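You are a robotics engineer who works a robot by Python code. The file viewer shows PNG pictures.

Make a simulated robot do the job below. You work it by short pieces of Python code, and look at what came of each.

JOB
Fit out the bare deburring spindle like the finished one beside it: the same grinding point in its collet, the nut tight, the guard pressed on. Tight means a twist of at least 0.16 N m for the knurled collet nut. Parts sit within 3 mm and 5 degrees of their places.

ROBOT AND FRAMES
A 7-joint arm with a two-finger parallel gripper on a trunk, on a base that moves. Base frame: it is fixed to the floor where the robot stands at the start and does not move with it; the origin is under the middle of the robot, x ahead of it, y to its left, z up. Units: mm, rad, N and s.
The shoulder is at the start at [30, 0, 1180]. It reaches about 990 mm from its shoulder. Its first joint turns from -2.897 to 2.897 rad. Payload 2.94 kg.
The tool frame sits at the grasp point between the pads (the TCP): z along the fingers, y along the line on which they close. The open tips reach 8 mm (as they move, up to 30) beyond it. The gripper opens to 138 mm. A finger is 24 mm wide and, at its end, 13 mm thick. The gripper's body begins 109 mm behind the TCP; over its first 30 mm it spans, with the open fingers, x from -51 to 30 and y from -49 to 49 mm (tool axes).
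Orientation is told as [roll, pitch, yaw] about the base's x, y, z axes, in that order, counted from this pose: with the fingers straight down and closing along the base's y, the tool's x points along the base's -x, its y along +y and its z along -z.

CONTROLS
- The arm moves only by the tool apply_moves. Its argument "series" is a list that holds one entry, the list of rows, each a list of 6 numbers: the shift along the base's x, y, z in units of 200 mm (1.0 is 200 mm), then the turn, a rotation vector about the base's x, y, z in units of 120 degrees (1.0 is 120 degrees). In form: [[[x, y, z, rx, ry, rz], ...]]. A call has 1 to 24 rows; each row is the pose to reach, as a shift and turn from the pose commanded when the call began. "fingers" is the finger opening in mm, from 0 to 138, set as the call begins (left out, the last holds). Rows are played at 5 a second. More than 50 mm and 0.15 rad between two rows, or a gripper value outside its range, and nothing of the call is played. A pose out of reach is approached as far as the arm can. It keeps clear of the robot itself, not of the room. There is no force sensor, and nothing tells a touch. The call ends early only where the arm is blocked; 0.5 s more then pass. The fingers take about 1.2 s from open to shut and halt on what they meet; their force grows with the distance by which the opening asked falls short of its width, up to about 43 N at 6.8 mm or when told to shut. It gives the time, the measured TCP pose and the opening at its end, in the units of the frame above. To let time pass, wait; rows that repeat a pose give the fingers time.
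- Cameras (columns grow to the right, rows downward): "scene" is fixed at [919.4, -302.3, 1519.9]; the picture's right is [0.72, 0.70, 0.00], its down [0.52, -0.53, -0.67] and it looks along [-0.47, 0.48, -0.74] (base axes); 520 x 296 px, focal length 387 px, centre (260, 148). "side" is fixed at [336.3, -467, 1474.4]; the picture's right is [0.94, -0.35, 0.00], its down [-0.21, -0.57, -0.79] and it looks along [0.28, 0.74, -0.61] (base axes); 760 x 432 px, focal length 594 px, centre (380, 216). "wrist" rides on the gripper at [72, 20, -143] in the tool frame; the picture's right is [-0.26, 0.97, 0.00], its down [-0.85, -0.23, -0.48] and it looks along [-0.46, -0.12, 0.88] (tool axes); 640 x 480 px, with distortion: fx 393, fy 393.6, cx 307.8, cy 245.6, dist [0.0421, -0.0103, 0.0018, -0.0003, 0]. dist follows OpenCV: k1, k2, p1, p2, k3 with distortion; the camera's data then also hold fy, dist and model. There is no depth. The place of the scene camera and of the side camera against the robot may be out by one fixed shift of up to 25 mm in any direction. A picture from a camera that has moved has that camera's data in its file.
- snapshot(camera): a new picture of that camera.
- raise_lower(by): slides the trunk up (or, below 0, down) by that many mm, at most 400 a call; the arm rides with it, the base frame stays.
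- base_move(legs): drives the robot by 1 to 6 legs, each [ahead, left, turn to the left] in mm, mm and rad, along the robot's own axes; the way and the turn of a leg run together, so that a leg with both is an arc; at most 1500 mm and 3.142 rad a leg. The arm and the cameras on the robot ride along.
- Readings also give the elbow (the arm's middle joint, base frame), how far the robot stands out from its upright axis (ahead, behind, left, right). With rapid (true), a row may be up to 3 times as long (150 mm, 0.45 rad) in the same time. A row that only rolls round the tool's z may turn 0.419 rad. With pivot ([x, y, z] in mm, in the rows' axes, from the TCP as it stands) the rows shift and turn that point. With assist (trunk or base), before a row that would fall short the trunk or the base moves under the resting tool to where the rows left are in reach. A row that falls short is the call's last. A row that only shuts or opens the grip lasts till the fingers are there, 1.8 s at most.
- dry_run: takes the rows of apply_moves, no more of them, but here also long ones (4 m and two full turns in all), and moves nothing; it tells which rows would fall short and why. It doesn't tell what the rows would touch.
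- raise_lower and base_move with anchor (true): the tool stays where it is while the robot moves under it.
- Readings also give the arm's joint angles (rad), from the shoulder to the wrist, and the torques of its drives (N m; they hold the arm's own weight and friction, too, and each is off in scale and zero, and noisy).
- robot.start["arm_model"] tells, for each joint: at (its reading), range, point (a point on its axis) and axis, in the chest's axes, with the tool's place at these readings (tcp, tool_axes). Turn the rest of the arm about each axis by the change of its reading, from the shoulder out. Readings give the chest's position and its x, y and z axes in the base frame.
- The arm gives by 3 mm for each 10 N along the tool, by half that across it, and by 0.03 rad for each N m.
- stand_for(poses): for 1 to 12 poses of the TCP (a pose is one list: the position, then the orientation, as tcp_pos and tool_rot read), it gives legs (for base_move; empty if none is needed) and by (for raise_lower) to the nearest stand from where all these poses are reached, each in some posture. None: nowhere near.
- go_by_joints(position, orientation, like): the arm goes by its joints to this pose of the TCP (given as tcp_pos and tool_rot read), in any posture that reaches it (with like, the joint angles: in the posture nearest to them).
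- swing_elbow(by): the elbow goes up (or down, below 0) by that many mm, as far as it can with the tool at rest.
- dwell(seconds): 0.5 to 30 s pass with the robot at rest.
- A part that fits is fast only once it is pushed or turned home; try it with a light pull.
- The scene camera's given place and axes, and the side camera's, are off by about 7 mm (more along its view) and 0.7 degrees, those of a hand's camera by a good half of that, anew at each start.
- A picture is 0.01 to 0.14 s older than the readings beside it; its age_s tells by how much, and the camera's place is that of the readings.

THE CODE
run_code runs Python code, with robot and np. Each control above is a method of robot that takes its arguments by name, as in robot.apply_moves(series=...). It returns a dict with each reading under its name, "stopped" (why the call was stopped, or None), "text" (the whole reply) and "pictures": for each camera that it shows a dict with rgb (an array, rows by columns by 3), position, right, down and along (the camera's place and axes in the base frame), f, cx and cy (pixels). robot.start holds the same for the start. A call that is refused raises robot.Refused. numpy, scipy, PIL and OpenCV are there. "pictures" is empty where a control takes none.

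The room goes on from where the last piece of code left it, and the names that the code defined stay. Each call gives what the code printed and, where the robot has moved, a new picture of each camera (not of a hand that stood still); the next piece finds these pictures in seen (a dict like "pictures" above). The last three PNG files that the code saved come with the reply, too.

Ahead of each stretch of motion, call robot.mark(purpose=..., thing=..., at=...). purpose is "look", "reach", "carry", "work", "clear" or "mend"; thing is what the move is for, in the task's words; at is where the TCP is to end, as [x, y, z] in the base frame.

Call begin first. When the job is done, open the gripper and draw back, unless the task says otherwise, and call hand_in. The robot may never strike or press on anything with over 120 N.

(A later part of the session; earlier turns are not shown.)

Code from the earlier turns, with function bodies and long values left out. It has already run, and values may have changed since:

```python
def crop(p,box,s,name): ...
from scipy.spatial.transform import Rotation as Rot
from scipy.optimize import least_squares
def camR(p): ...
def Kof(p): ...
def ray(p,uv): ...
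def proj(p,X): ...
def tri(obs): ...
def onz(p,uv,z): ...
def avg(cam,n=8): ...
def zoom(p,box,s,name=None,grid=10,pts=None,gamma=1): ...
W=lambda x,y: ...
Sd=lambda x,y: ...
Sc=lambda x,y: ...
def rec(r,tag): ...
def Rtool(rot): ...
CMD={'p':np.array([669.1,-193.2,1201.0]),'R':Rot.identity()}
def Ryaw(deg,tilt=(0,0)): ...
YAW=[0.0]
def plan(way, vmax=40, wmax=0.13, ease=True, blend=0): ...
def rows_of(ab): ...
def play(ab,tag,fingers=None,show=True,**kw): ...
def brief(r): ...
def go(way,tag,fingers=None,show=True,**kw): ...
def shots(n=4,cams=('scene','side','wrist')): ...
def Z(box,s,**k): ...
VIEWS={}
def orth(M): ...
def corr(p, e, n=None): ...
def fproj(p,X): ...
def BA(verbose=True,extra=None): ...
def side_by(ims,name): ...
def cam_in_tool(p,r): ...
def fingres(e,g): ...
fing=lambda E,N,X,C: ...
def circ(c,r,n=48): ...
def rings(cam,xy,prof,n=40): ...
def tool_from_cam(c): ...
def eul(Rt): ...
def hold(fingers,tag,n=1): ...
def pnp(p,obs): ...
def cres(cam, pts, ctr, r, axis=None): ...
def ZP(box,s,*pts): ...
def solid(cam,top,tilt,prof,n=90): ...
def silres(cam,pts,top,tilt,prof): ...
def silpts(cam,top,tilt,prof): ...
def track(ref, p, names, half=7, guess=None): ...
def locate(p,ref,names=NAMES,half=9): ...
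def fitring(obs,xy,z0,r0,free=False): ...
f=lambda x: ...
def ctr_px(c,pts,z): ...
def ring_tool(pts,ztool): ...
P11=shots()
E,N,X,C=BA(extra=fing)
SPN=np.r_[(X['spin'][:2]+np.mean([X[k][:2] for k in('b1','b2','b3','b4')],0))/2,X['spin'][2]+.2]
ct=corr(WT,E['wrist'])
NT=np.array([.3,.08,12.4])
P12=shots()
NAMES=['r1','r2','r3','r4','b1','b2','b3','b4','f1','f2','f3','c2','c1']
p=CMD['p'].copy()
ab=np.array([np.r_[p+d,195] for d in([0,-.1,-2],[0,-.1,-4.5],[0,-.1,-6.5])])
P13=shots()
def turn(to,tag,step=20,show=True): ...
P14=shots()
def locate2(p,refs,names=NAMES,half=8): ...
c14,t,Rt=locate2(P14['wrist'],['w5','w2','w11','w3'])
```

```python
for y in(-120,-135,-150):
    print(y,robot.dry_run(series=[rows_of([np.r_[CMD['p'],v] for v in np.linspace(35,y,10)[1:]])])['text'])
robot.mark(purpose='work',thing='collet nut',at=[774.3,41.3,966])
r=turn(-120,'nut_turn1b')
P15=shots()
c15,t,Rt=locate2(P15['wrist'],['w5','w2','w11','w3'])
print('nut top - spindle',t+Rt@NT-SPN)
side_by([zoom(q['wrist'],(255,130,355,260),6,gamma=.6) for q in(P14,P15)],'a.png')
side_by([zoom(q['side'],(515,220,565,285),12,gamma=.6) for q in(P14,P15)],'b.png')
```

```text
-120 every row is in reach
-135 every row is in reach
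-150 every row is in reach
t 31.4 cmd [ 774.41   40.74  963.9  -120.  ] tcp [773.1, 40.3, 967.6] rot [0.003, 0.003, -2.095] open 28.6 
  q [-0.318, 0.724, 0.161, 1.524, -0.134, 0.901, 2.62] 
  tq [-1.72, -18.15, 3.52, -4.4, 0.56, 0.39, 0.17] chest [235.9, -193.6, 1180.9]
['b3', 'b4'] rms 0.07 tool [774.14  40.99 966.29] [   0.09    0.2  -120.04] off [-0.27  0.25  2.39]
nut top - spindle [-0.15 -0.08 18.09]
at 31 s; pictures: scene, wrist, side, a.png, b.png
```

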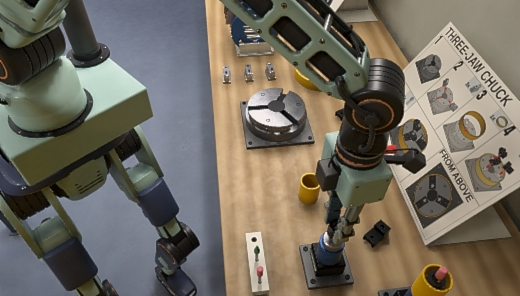

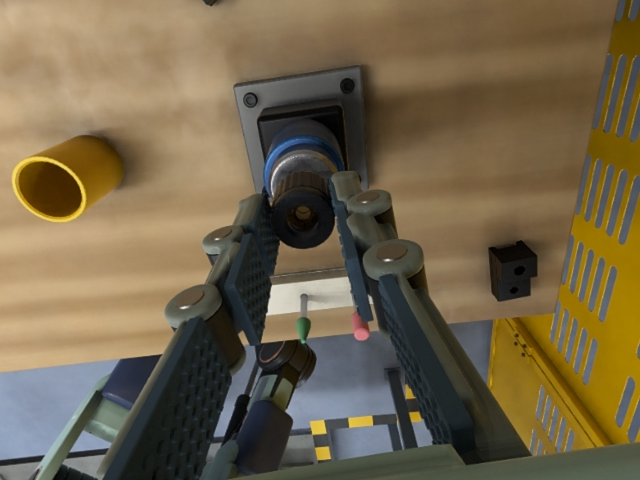

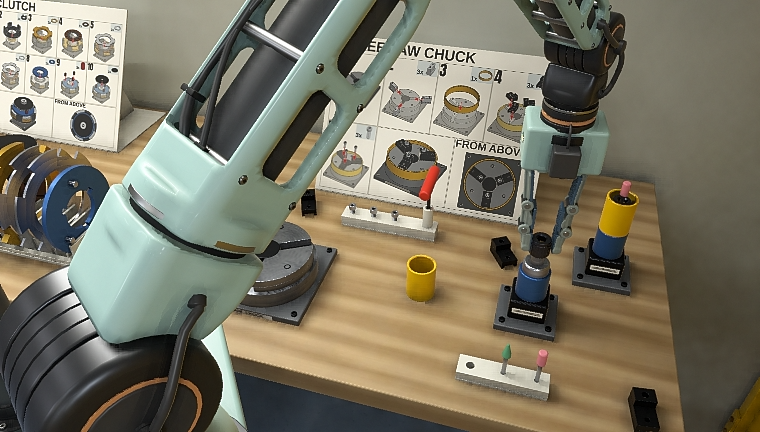

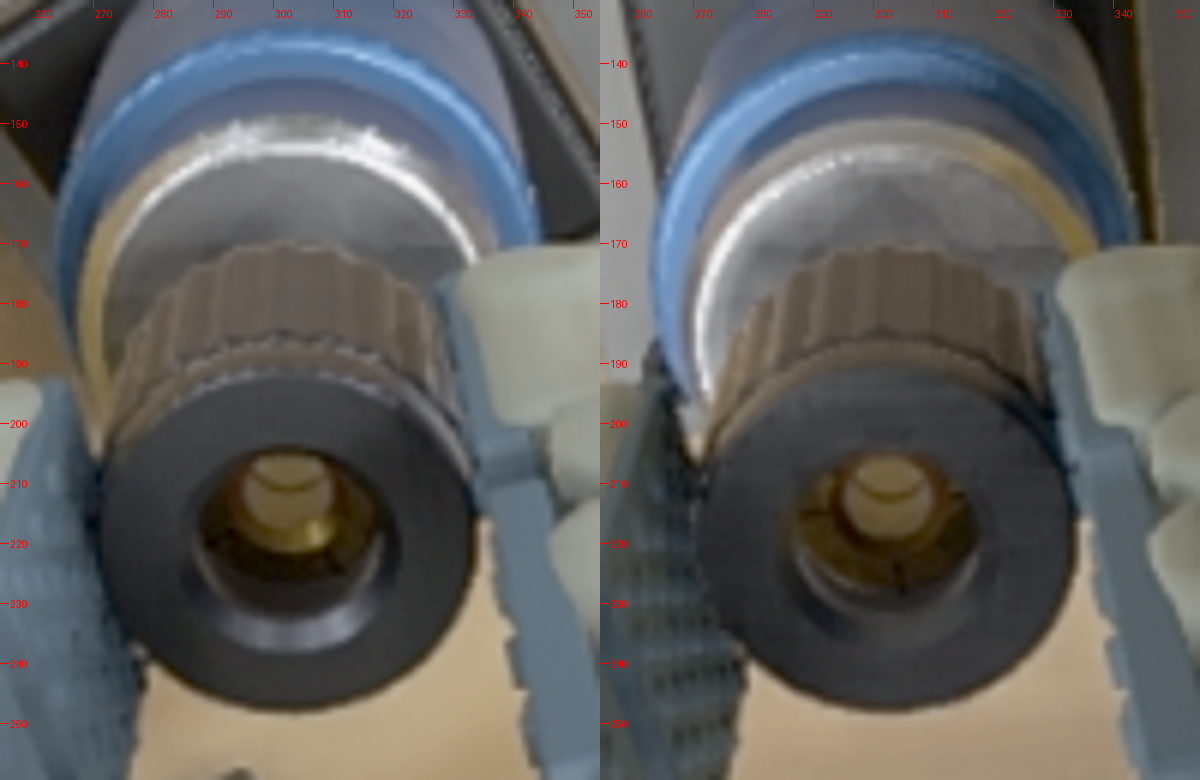

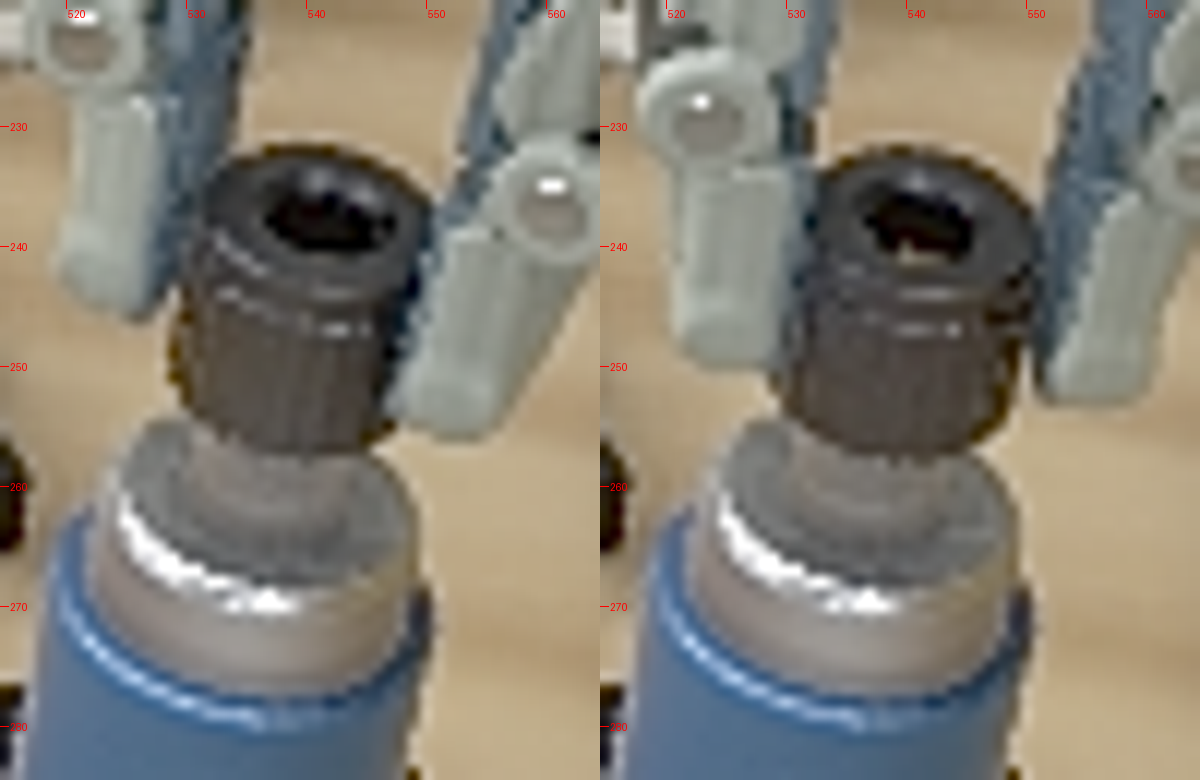

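```python
robot.mark(purpose='clear',thing='collet nut',at=[774.3,41.3,1000])
r=hold(42,'nut_release')
OFF=np.array([-.5,.6,.3])
tgt=np.array([X['pink'][0],X['pink'][1],916.])
p=CMD['p'].copy()
way=[(p+[0,0,42],-116),(np.array([735,-36,995]),-70),(tgt-OFF+[0,0,35],-42),(tgt-OFF,-37.5)]
ab=plan(way,vmax=32,wmax=.14,blend=10)
print(len(ab),ab[:6])
robot.mark(purpose='reach',thing='grinding point',at=list(tgt))
r=play(ab,'point_hover')
P16=shots()
c16,t,Rt=locate2(P16['wrist'],['w3','w2','w5'])
print('pink in tool',Rt.T@(X['pink']-t))
PP=[(6,X['pink'][2]-1),(6,X['pink'][2]-21.3),(3,X['ph'][2])]
zoom(P16['wrist'],(255,130,355,240),8,'a.png',gamma=.8,pts=rings(c16,X['pink'],PP))
zoom(P16['side'],(515,220,565,285),12,'b.png',gamma=.6)
```

```text
t 32.2 cmd [ 774.41   40.74  963.9  -120.  ] tcp [773.5, 39.7, 965.4] rot [0.001, 0.003, -2.093] open 42.1 
  q [-0.318, 0.726, 0.161, 1.525, -0.134, 0.899, 2.618] 
  tq [0.29, -19.36, 2.58, -6.28, -0.03, 0.19, 0.09] chest [235.9, -193.3, 1180.9]
14 [[ 774.41   40.74  971.48 -119.28]
 [ 774.41   40.74  994.23 -117.11]
 [ 769.34   30.87 1004.5  -110.08]
 [ 762.83   18.19 1002.7  -102.48]
 [ 756.31    5.5  1000.89  -94.88]
 [ 749.8    -7.18  999.09  -87.27]]
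t 35.4 cmd [712.83 -81.52 915.7  -37.5 ] tcp [711.2, -81.3, 916.3] rot [0.0, 0.006, -0.65] open 42.1 
  q [0.099, 0.649, 0.422, 1.929, -0.414, 0.651, 1.232] 
  tq [0.26, -16.42, 4.31, -4.26, 0.07, 0.26, 0.09] chest [236.2, -193.1, 1180.1]
['r4', 'b2'] rms 0.09 tool [711.94 -80.63 916.22] [  0.21   0.3  -37.19] off [-0.89  0.88  0.52]
pink in tool [-0.69 -0.14 40.9 ]
at 35 s; pictures: scene, wrist, side, a.png, b.png
```

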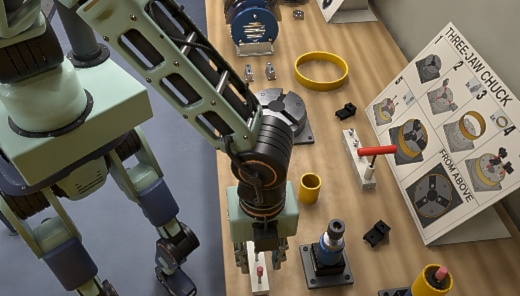

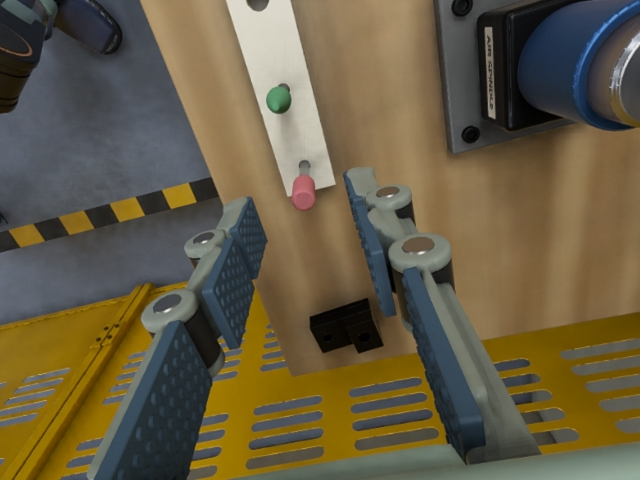

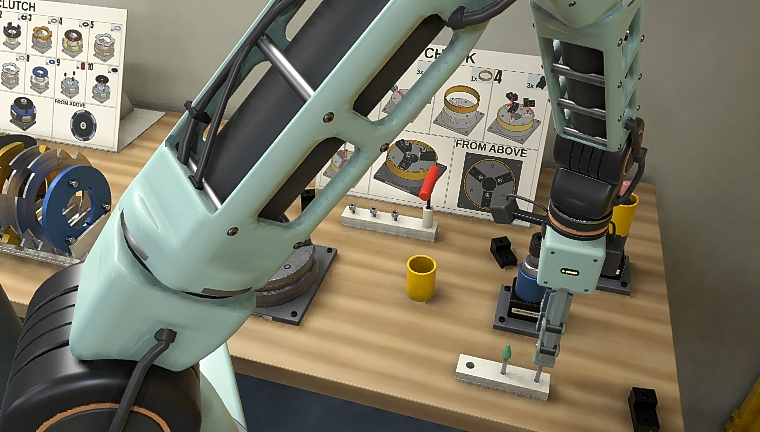

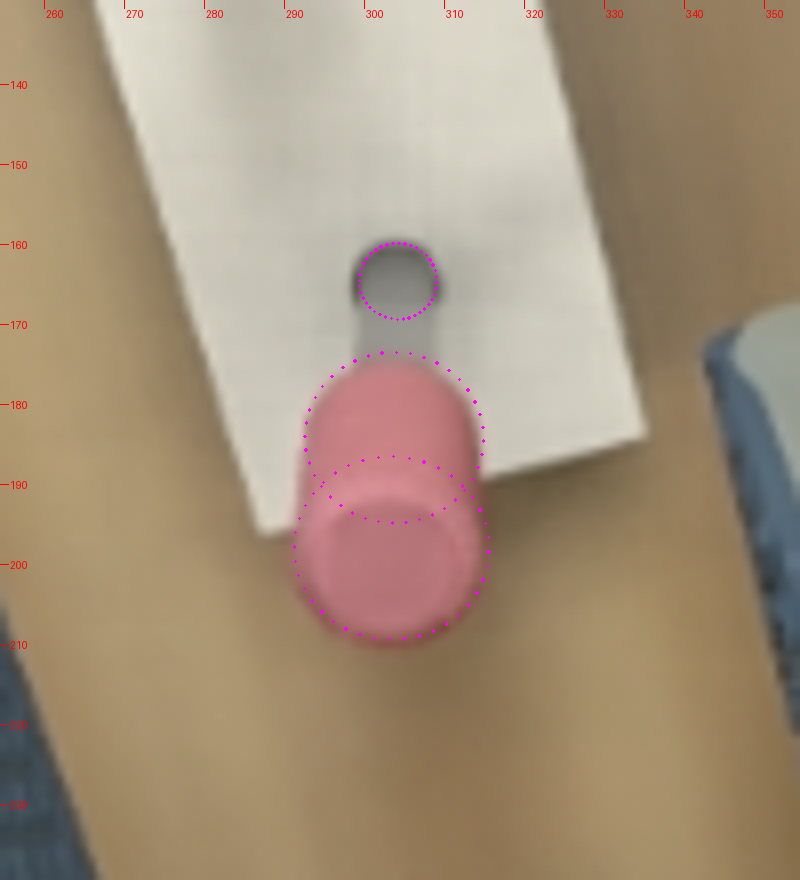

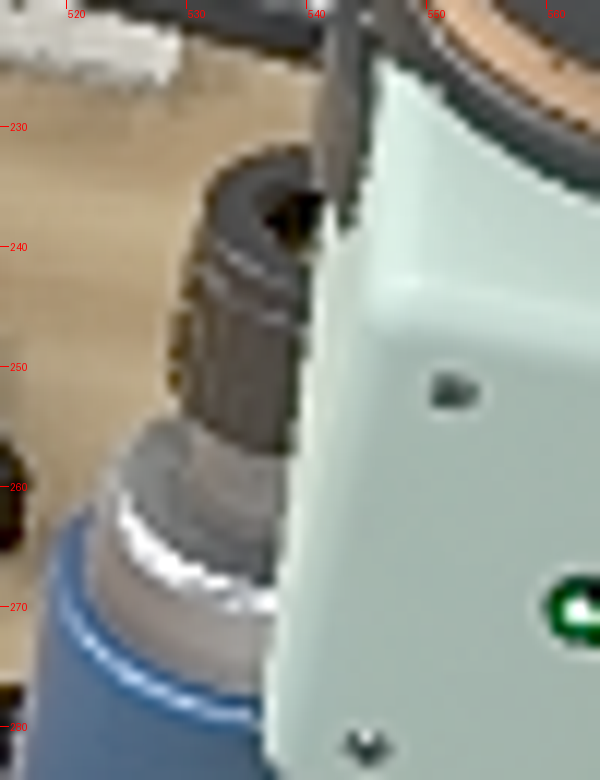

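```python
robot.mark(purpose='reach',thing='grinding point',at=[712.4,-81,887.5])
r=go([(CMD['p']+[.55,-.7,-28.7],-37.5)],'point_down',fingers=24,vmax=14)
P17a=shots(2,('wrist',))
c17,t,Rt=locate2(P17a['wrist'],['w3','w2','w5'])
print('pink in tool',Rt.T@(X['pink']-t))
r=hold(0,'point_grip')
P17=shots()
side_by([zoom(q['wrist'],(265,155,345,245),8,gamma=.8) for q in(P17a,P17)],'a.png')
```

```text
t 36.6 cmd [713.38 -82.22 887.   -37.5 ] tcp [713.6, -82.6, 887.2] rot [0.002, 0.006, -0.65] open 24.3 
  q [0.084, 0.712, 0.4, 1.923, -0.459, 0.6, 1.265] 
  tq [-0.34, -17.08, 3.76, -4.09, -0.07, 0.14, 0.18] chest [237.3, -192.3, 1179.9]
Traceback (most recent call last):
  File "code33", line 13, in locate2
    c,res=pnp(p,obs);t,Rt=tool_from_cam(c)
          ~~~^^^^^^^
  File "code15", line 13, in pnp
    s=least_squares(f,np.zeros(6),x_scale=[1,1,1,.003,.003,.003]);return corr(p,E['wrist'],s.x),s.fun[:-6]*.3
  File "code15", line 12, in <lambda>
    f=lambda n:np.r_[((fproj(corr(p,E['wrist'],n),[X[k] for k in ns])-np.array([obs[k] for k in ns]))/.3).ravel(),n/np.r_[[.8]*3,[.002]*3]]
                       ~~~~~^^^^^^^^^^^^^^^^^^^^^^^^^^^^^^^^^^^^^^^^^
  File "code8", line 26, in fproj
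    c=(np.atleast_2d(X)-p['position'])@camR(p).T
       ~~~~~~~~~~~~~~~~^~~~~~~~~~~~~~
ValueError: operands could not be broadcast together with shapes (1,0) (3,)
at 37 s; pictures: scene, wrist, side
```

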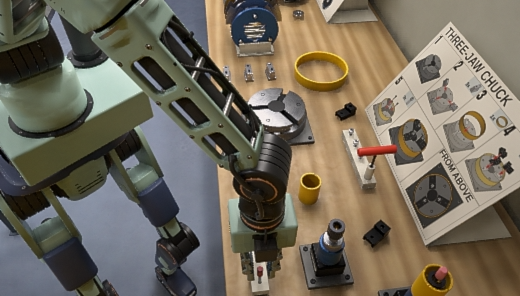

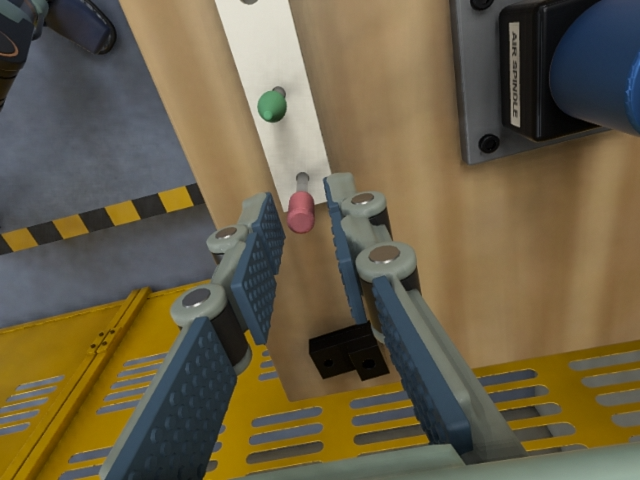

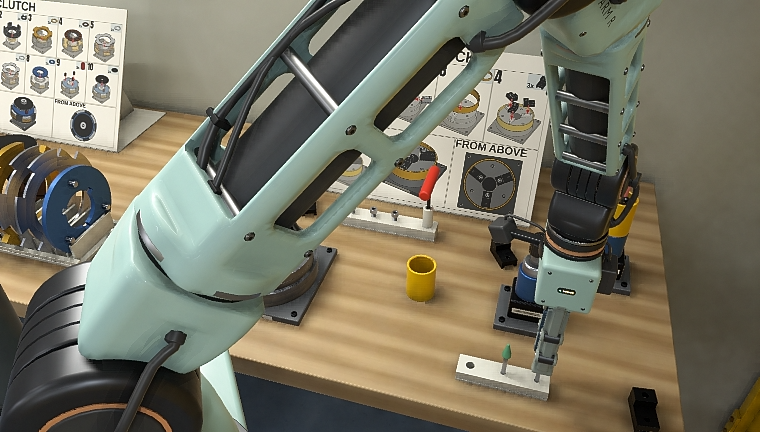

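```python
TP=[(6,13),(6,33.3),(3,69.7)]
zoom(P17a['wrist'],(265,155,345,245),10,'a.png',gamma=.8,pts=rings(ct,(0,0),TP))
```

```text
at 37 s; pictures: a.png
```

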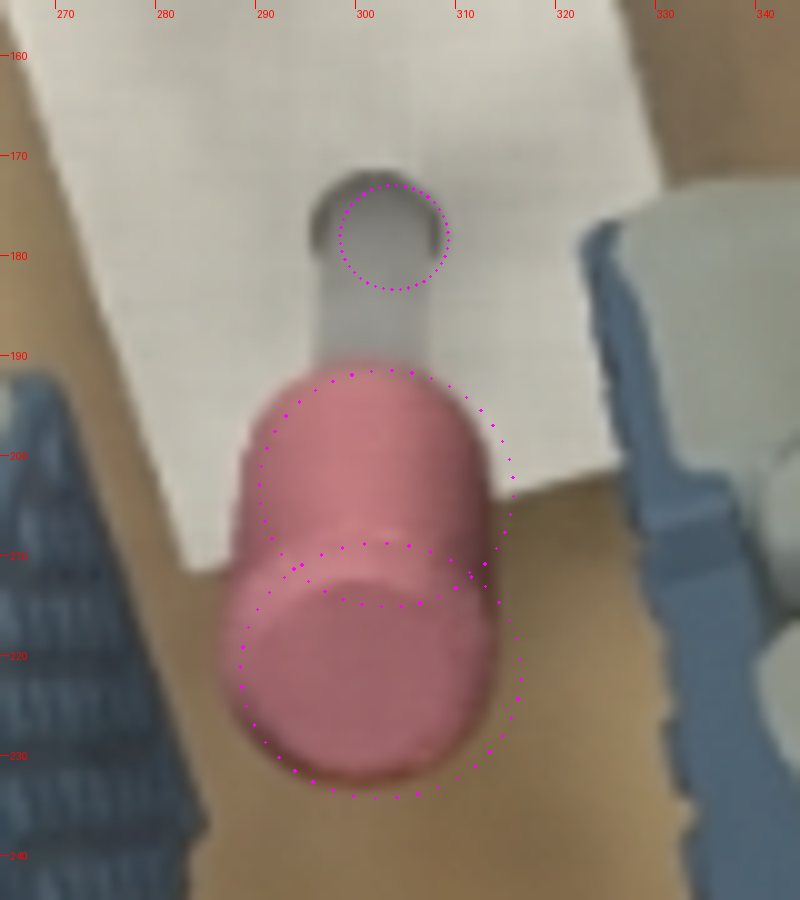

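```python
robot.mark(purpose='reach',thing='grinding point',at=[712.4,-81,887.5])
q=np.r_[CMD['p']+[-.6,-.4,0],-37.5]
r=play(np.array([q,q,q]),'point_grip',fingers=0)
P17=shots(2,('wrist',))
assert 9<r['opening']<14
OFF=np.array([-.2,.7,.6])
tgt=np.r_[SPN[:2],1050.]
robot.mark(purpose='carry',thing='grinding point',at=list(tgt))
p=CMD['p'].copy()
way=[(p+[0,0,95],-37.5),(np.r_[p[:2]+.4*(tgt[:2]-p[:2]),1060],-37.5),(tgt-OFF+[0,0,14],-37.5),(tgt-OFF,-37.5)]
ab=plan(way,vmax=28,blend=14)
ab=np.vstack([np.r_[p+[0,0,3],-37.5],np.r_[p+[0,0,10],-37.5],ab[ab[:,2]>p[2]+16]])
print(ab)
r=play(ab,'point_over')
P18=shots()
c18,t,Rt=locate2(P18['wrist'],['w5'])
side_by([zoom(q['wrist'],(270,140,340,245),8,gamma=.8) for q in(P17,P18)],'a.png')
side_by([zoom(P18['side'],(520,180,570,260),12,gamma=.7),zoom(P18['scene'],(320,175,360,240),15,gamma=.7)],'b.png')
```

```text
t 37.8 cmd [712.78 -82.62 887.   -37.5 ] tcp [713.0, -82.6, 887.1] rot [0.002, 0.006, -0.65] open 12.2 
  q [0.086, 0.71, 0.4, 1.927, -0.459, 0.597, 1.265] 
  tq [-0.19, -16.7, 3.95, -3.96, -0.01, 0.16, 0.15] chest [237.2, -192.4, 1179.9]
[[ 712.78  -82.62  890.    -37.5 ]
 [ 712.78  -82.62  897.    -37.5 ]
 [ 712.78  -82.62  914.88  -37.5 ]
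 [ 712.78  -82.62  942.77  -37.5 ]
 [ 712.82  -82.54  970.65  -37.5 ]
 [ 717.28  -73.59  996.21  -37.5 ]
 [ 724.48  -59.14 1018.94  -37.5 ]
 [ 731.68  -44.69 1041.68  -37.5 ]
 [ 740.83  -26.43 1059.58  -37.5 ]
 [ 753.37   -1.64 1061.45  -37.5 ]
 [ 765.94   23.22 1062.6   -37.5 ]
 [ 774.19   39.52 1056.22  -37.5 ]
 [ 774.74   40.61 1049.4   -37.5 ]]
t 40.9 cmd [ 774.74   40.61 1049.4   -37.5 ] tcp [774.7, 39.8, 1050.9] rot [0.002, 0.006, -0.652] open 12.2 
  q [-0.072, 0.667, 0.536, 1.447, -0.353, 1.126, 1.319] 
  tq [-0.25, -18.43, 4.64, -6.9, 0.07, 0.23, 0.09] chest [235.3, -193.0, 1179.6]
['r1', 'r2', 'r4', 'b1', 'b3', 'b4', 'f1', 'f2', 'f3'] rms 0.06 tool [ 774.84   40.04 1050.92] [  0.16   0.33 -37.25] off [ 0.09 -0.57  1.52]
at 41 s; pictures: scene, wrist, side, a.png, b.png
```

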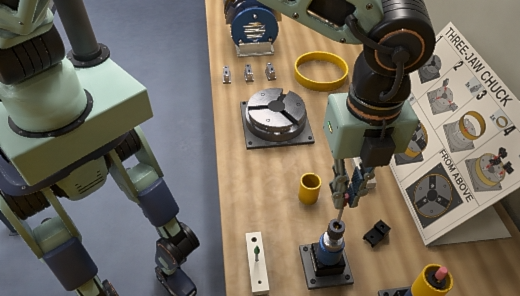

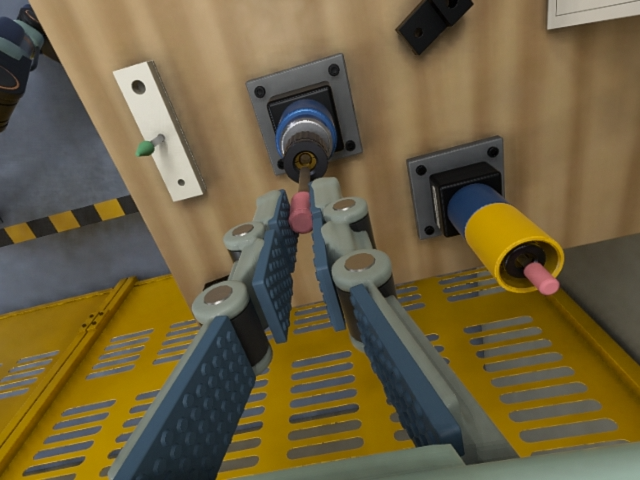

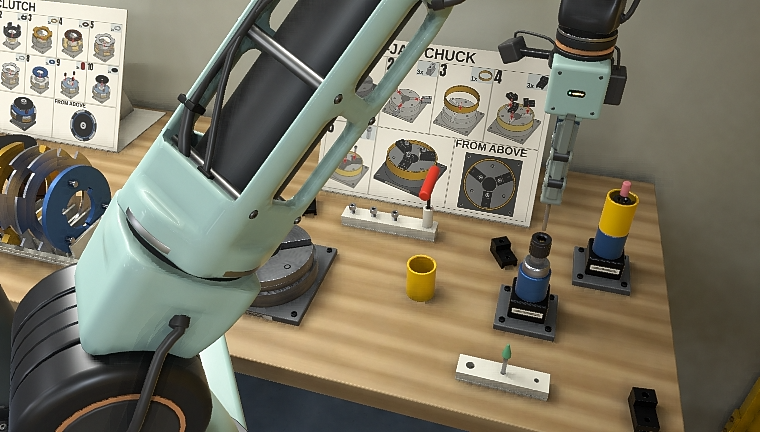

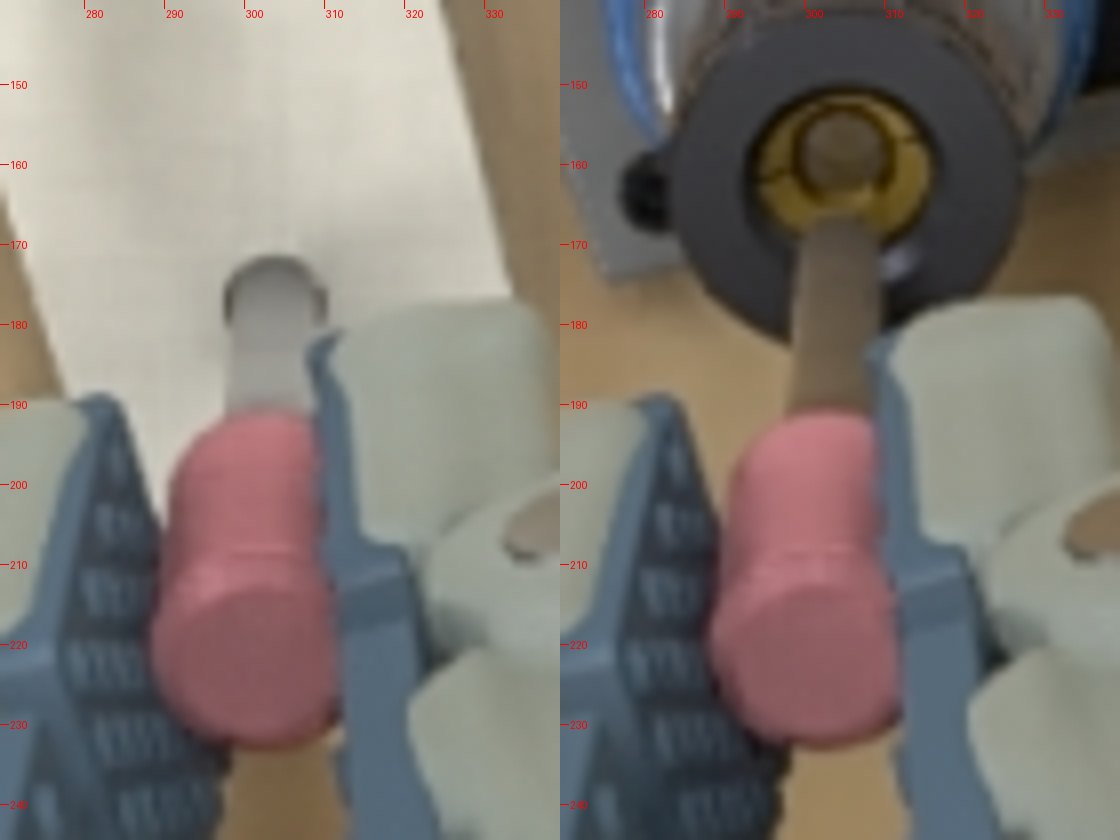

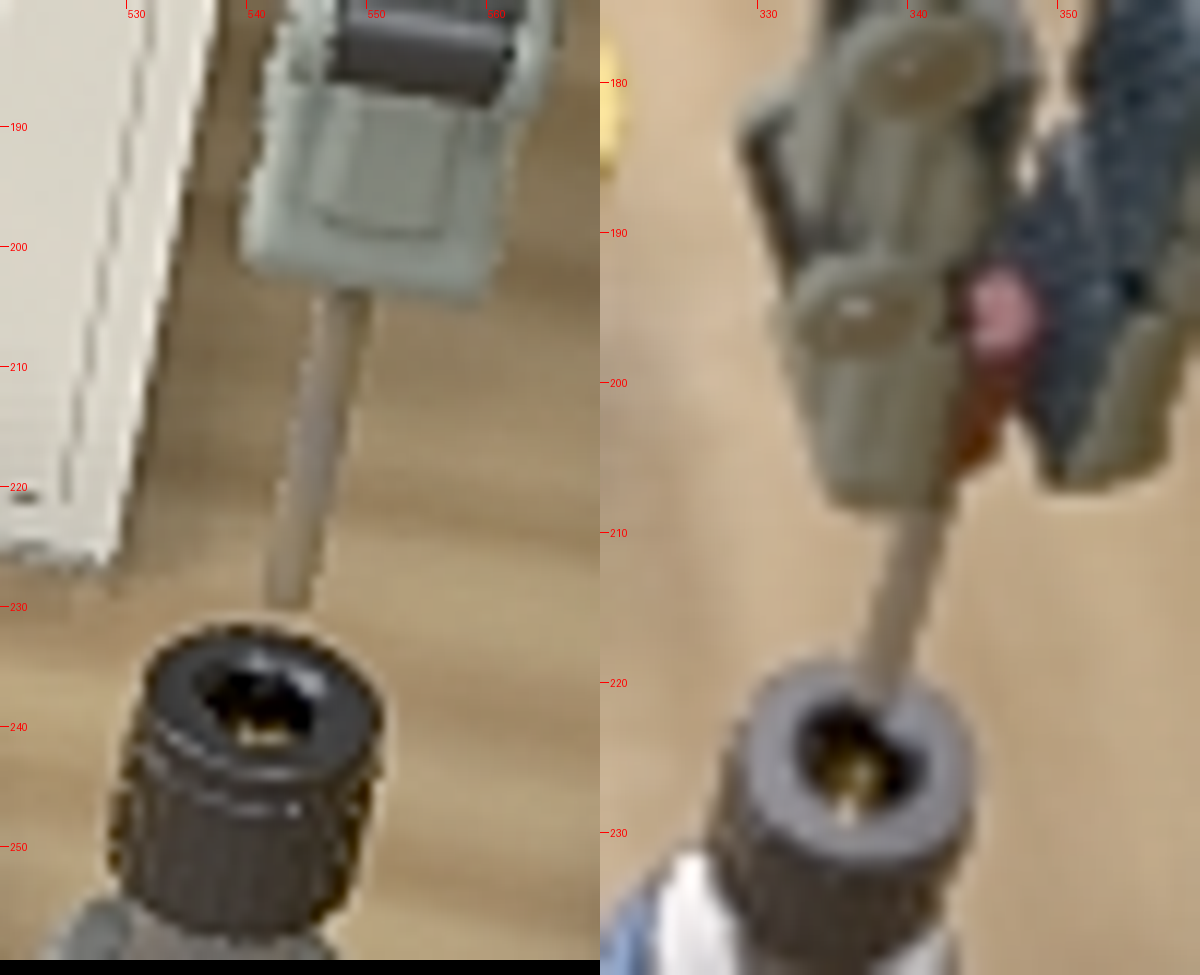

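```python
cs=corr(P18['side'],E['side']);cc=corr(P18['scene'],E['scene']);cw=c18
wb_=(270,140)
wh=ZP(wb_,8,(710-560,680),(735-560,722),(820-560,749),(885-560,728),(722-560,560),(735-560,475),(770-560,428),(825-560,410),(870-560,420))
ws=ZP(wb_,8,(795-560,270),(790-560,390),(882-560,260),(880-560,320),(840-560,215),(810-560,226),(870-560,228))
ss=ZP((520,180),12,(318,305),(372,305),(295,440),(345,440),(265,580),(313,580),(287,612))
sc=ZP((320,175),15,(890-600,545),(940-600,545),(862-600,660),(912-600,660),(875-600,728))
def f(x):
    top,tilt,L=x[:3],x[3:5],x[5]
    sh=[(3,-21),(3,-L+.7),(2.5,-L)];hd=[(5,0),(6,-1),(6,-20.5),(5.3,-21.3)]
    return np.r_[silres(cw,wh,top,tilt,hd)/.25,silres(cw,ws,top,tilt,sh)/.25,silres(cs,ss,top,tilt,sh)/.25,silres(cc,sc,top,tilt,sh)/.4,(top[2]-(t[2]-12.2))/.8]
s=least_squares(f,[774.4,40.2,1038.7,0,0,70],x_scale=[1,1,1,.02,.02,1]);x=s.x;print(x,np.degrees(x[3:5]),s.fun)
bot=x[:3]+Rot.from_rotvec([x[3],x[4],0]).apply([0,0,-x[5]]);print('bottom',bot,'in tool',Rt.T@(x[:3]-t),Rt.T@(bot-t))
PT=dict(top=Rt.T@(x[:3]-t),bot=Rt.T@(bot-t))
sh=[(3,-21),(3,-x[5]+.7),(2.5,-x[5])];hd=[(5,0),(6,-1),(6,-20.5),(5.3,-21.3)]
pp=lambda c:np.vstack([silpts(c,x[:3],x[3:5],sh),silpts(c,x[:3],x[3:5],hd),rings(c,SPN,[(3.2,SPN[2]+8.2),(4.2,SPN[2]+9.4),(8,SPN[2]+18.1),(13.6,SPN[2]+16.8)])])
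zoom(P18['wrist'],(275,135,335,240),10,'a.png',gamma=.7,pts=pp(cw))
side_by([zoom(P18['side'],(525,195,560,255),16,gamma=.7,pts=pp(cs)),zoom(P18['scene'],(325,188,355,238),18,gamma=.7,pts=pp(cc))],'b.png')
```

```text
[ 774.04   40.61 1039.34    0.     -0.01   71.46] [ 0.01 -0.63] [ 1.55  3.09  0.1  -0.88 -2.58 -1.89  0.52  1.85  1.46  1.33 -1.75  0.14 -0.39 -0.76  0.2  -0.79  0.15 -1.24 -1.07 -1.07 -0.31 -2.19 -0.18 -0.62
 -0.88 -1.14 -0.11  3.32  0.78]
bottom [774.83  40.62 967.89] in tool [ 0.91 -0.06 11.58] [-0.13  0.23 83.03]
at 41 s; pictures: a.png, b.png
```

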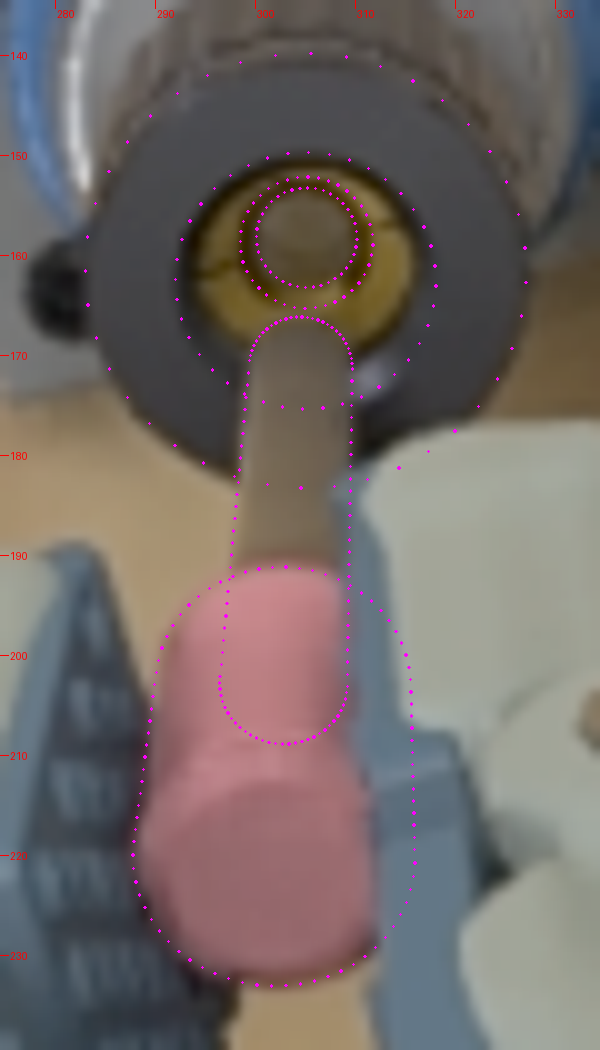

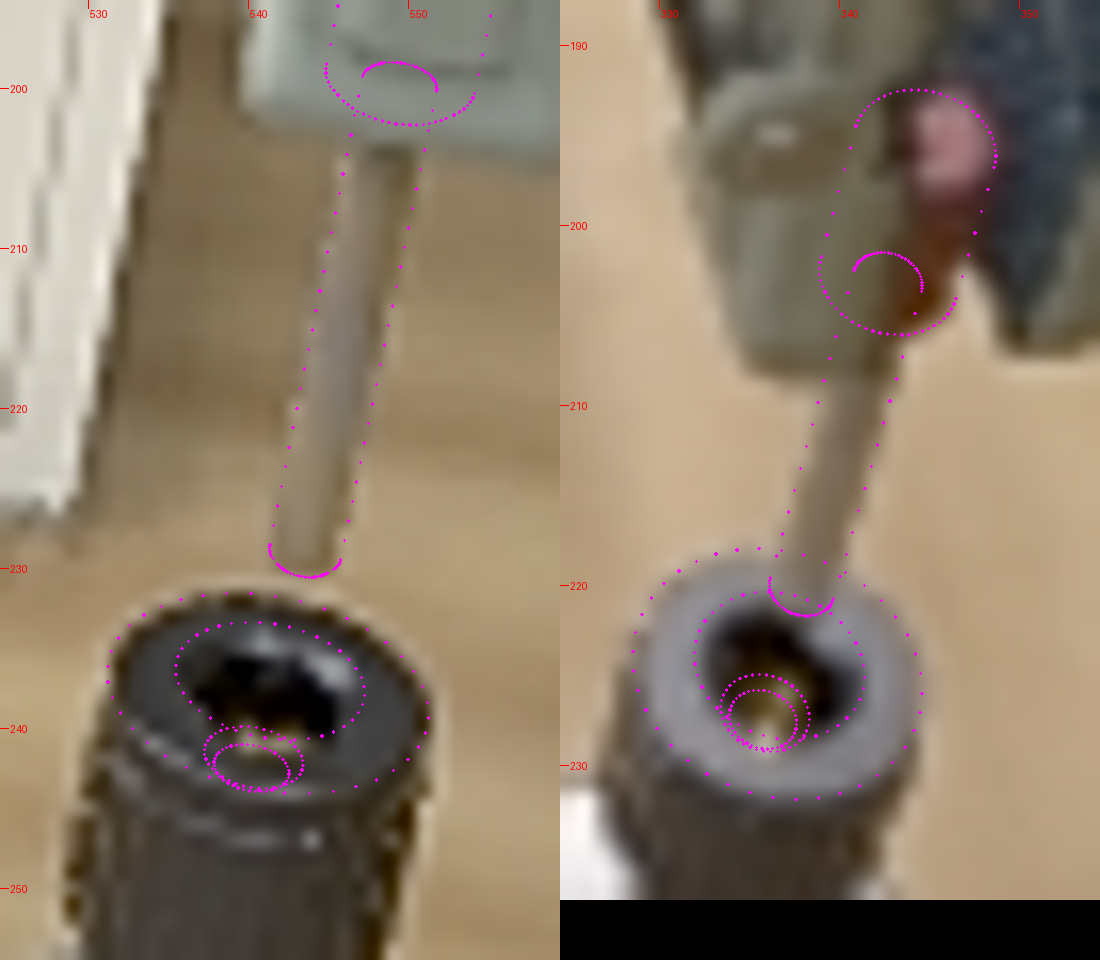

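```python
robot.mark(purpose='carry',thing='grinding point',at=[774.5,40.8,1030])
r=go([(CMD['p']+[-.25,.2,-20.5],-37.5)],'point_mouth',vmax=9)
P19=shots()
c19,t,Rt=locate2(P19['wrist'],['w5'])
print('bottom - spindle',t+Rt@PT['bot']-SPN,'top',t+Rt@PT['top']-SPN)
zoom(P19['wrist'],(275,140,335,210),13,'a.png',gamma=.7,pts=rings(c19,SPN,[(3.2,SPN[2]+8.2),(4.2,SPN[2]+9.4)]))
```

```text
t 42.2 cmd [ 774.49   40.81 1028.9   -37.5 ] tcp [773.5, 39.0, 1030.3] rot [0.0, 0.006, -0.65] open 12.2 
  q [-0.08, 0.691, 0.522, 1.471, -0.363, 1.079, 1.328] 
  tq [0.24, -19.51, 4.44, -6.0, -0.07, 0.07, 0.15] chest [235.3, -193.0, 1179.6]
['r1', 'r2', 'r4', 'b1', 'b3', 'b4', 'f1', 'f2', 'f3'] rms 0.05 tool [ 774.07   40.48 1028.76] [  0.07   0.36 -37.23] off [-0.42 -0.33 -0.14]
bottom - spindle [-0.58 -0.33  9.92] top [-1.28 -0.27 81.37]
at 42 s; pictures: scene, wrist, side, a.png
```

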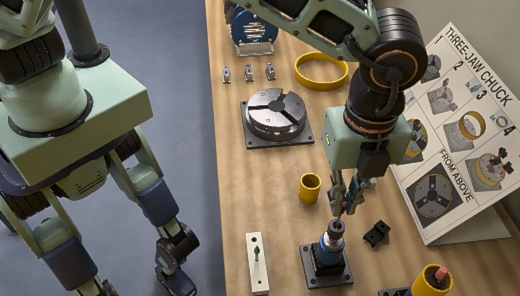

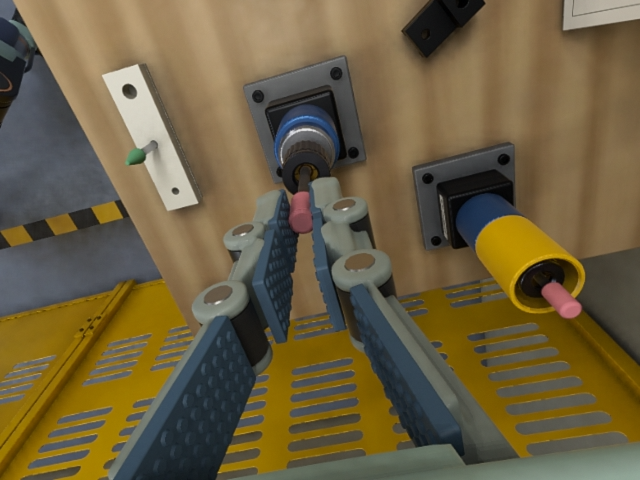

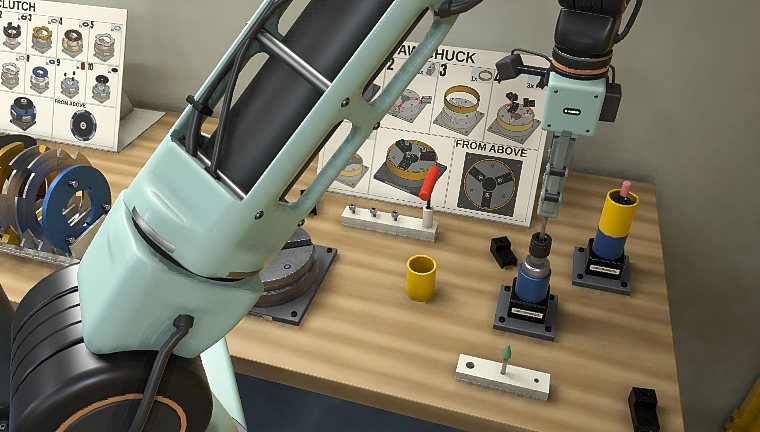

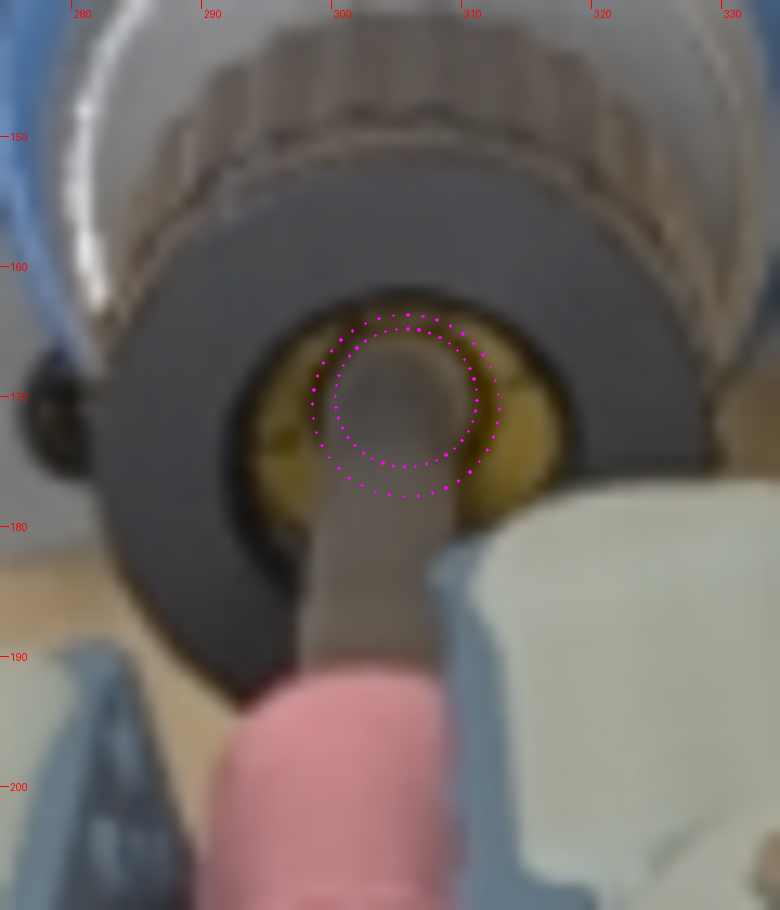

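```python
robot.mark(purpose='carry',thing='grinding point',at=[775,41,993])
p=CMD['p'].copy()
ab=np.array([np.r_[p+d,-37.5] for d in([.5,.35,-.4],[.55,.35,-2.2],[.6,.35,-5],[.65,.35,-8])])
r=play(ab,'point_in1')
Pq=shots(2,('wrist',))
c20,t,Rt=locate2(Pq['wrist'],['w5'])
print('bottom - spindle',t+Rt@PT['bot']-SPN)
if t[2]-CMD['p'][2]<1.8:
    p=CMD['p'].copy()
    ab=np.array([np.r_[p+d,-37.5] for d in([.1,0,-4],[.2,0,-10],[.3,0,-16],[.35,0,-21],[.4,0,-25],[.4,0,-27.5],[.4,0,-29.3])])
    r=play(ab,'point_in2')
P20=shots()
c20,t,Rt=locate2(P20['wrist'],['w5'])
print('top - spindle',t+Rt@PT['top']-SPN,'finished',X['fin'][2]-SPN[2])
side_by([zoom(q['wrist'],(270,140,340,245),8,gamma=.7) for q in(Pq,P20)],'a.png')
```

```text
t 43.5 cmd [ 775.14   41.16 1020.9   -37.5 ] tcp [773.4, 41.3, 1020.5] rot [0.0, 0.001, -0.65] open 12.2 
  q [-0.089, 0.702, 0.515, 1.473, -0.37, 1.066, 1.335] 
  tq [-1.28, -18.44, 5.0, -6.35, 0.27, 0.04, 0.17] chest [235.3, -193.1, 1179.6]
['r1', 'r2', 'r4', 'b1', 'b3', 'b4', 'f1', 'f2', 'f3'] rms 0.05 tool [ 774.23   41.55 1021.64] [  0.09   0.09 -37.23] off [-0.91  0.39  0.74]
bottom - spindle [-0.1   0.53  2.8 ]
t 45.1 cmd [775.54  41.16 991.6  -37.5 ] tcp [774.5, 39.6, 993.9] rot [-0.003, 0.005, -0.649] open 12.2 
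  q [-0.099, 0.74, 0.494, 1.492, -0.382, 1.011, 1.342] 
  tq [-0.97, -18.73, 4.78, -6.3, 0.11, -0.19, 0.16] chest [235.2, -193.1, 1179.6]
['r1', 'r2', 'r4', 'b1', 'b3', 'b4', 'f1', 'f2', 'f3'] rms 0.06 tool [774.77  41.94 993.12] [ -0.07   0.27 -37.24] off [-0.77  0.77  1.52]
top - spindle [-0.59  1.15 45.73] finished 45.503474095597994
at 45 s; pictures: scene, wrist, side, a.png
```

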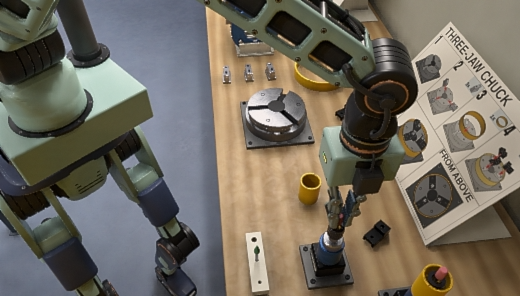

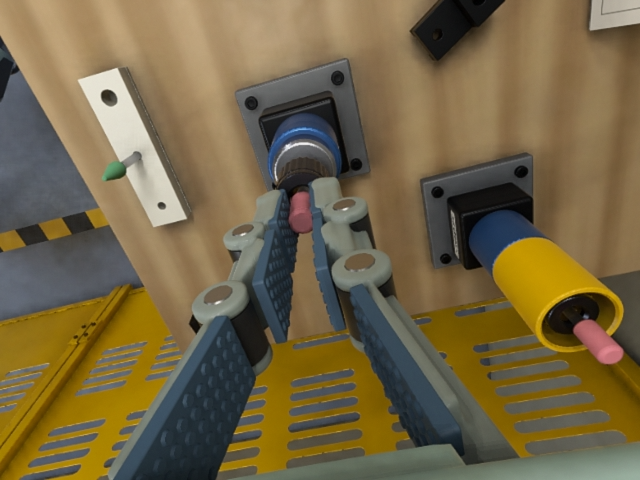

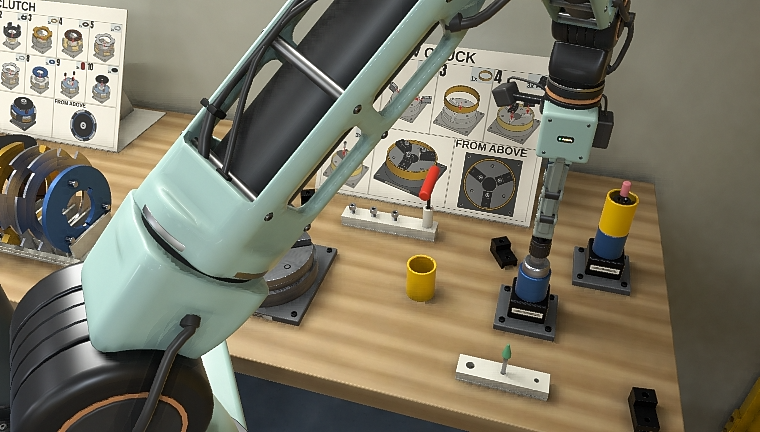

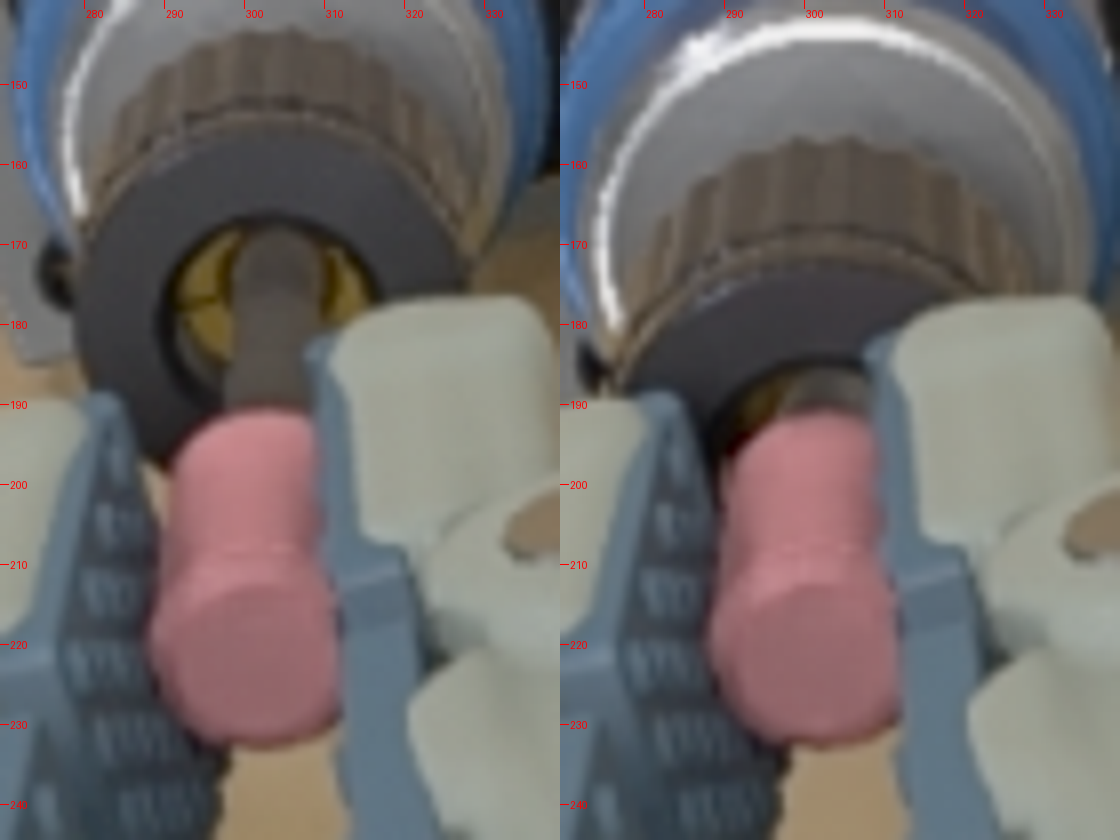

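```python
robot.mark(purpose='clear',thing='grinding point',at=[774.6,41.5,993])
r=hold(42,'point_release')
P21=shots(2)
def wind(to,p_to=None,step=23):
    ab=[];y=YAW[0];p=CMD['p'].copy();sg=np.sign(to-y)
    if p_to is not None:
        n=3 if np.linalg.norm(p_to-p)>5 else 1
        for k in np.array([.3,.75,1.]) if n==3 else [1.]:
            y+=sg*8;ab.append(np.r_[p+(p_to-p)*k,y])
        p=np.array(p_to,float)
    n=int(np.ceil(abs(to-y)/step+.5));w=np.ones(n);w[-1]=.5
    for v in y+(to-y)*np.cumsum(w)/w.sum(): ab.append(np.r_[p,v])
    return np.array(ab)
pg=np.array([774.6,40.8,965.7])
for y in(215,225,235):
    print(y,robot.dry_run(series=[rows_of(wind(y,pg))])['text'])
robot.mark(purpose='reach',thing='collet nut',at=[774.5,41.3,966.3])
r=play(wind(220,pg),'wind2')
P22=shots()
c22,t,Rt=locate2(P22['wrist'],['w11'])
print('spindle in tool',Rt.T@(SPN+[0,0,18.1]-t),r['elbow'])
zoom(P22['wrist'],(235,130,375,290),6,'a.png',gamma=.7)
```

```text
t 45.8 cmd [775.54  41.16 991.6  -37.5 ] tcp [774.7, 40.9, 992.0] rot [-0.003, 0.005, -0.649] open 41.1 
  q [-0.099, 0.742, 0.494, 1.492, -0.384, 1.009, 1.344] 
  tq [0.08, -19.6, 4.58, -5.73, 0.01, 0.11, 0.12] chest [235.3, -192.9, 1179.5]
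215 every row is in reach
225 every row is in reach
235 every row is in reach
t 49.1 cmd [774.6  40.8 965.7 220. ] tcp [775.0, 41.3, 966.4] rot [0.001, 0.0, -2.44] open 41.6 
  q [0.279, 1.169, 1.269, 1.513, -1.14, 1.319, -2.723] 
  tq [-0.31, -19.1, 9.79, -2.38, 0.07, 0.05, 0.15] chest [235.3, -192.9, 1179.9]
['b3', 'b4'] rms 0.06 tool [774.98  41.91 965.71] [   0.18   -0.02 -139.83] off [0.38 1.11 0.01]
spindle in tool [-0.72  0.14 11.81] [597.0, -251.8, 1314.1]
at 49 s; pictures: scene, wrist, side, a.png
```

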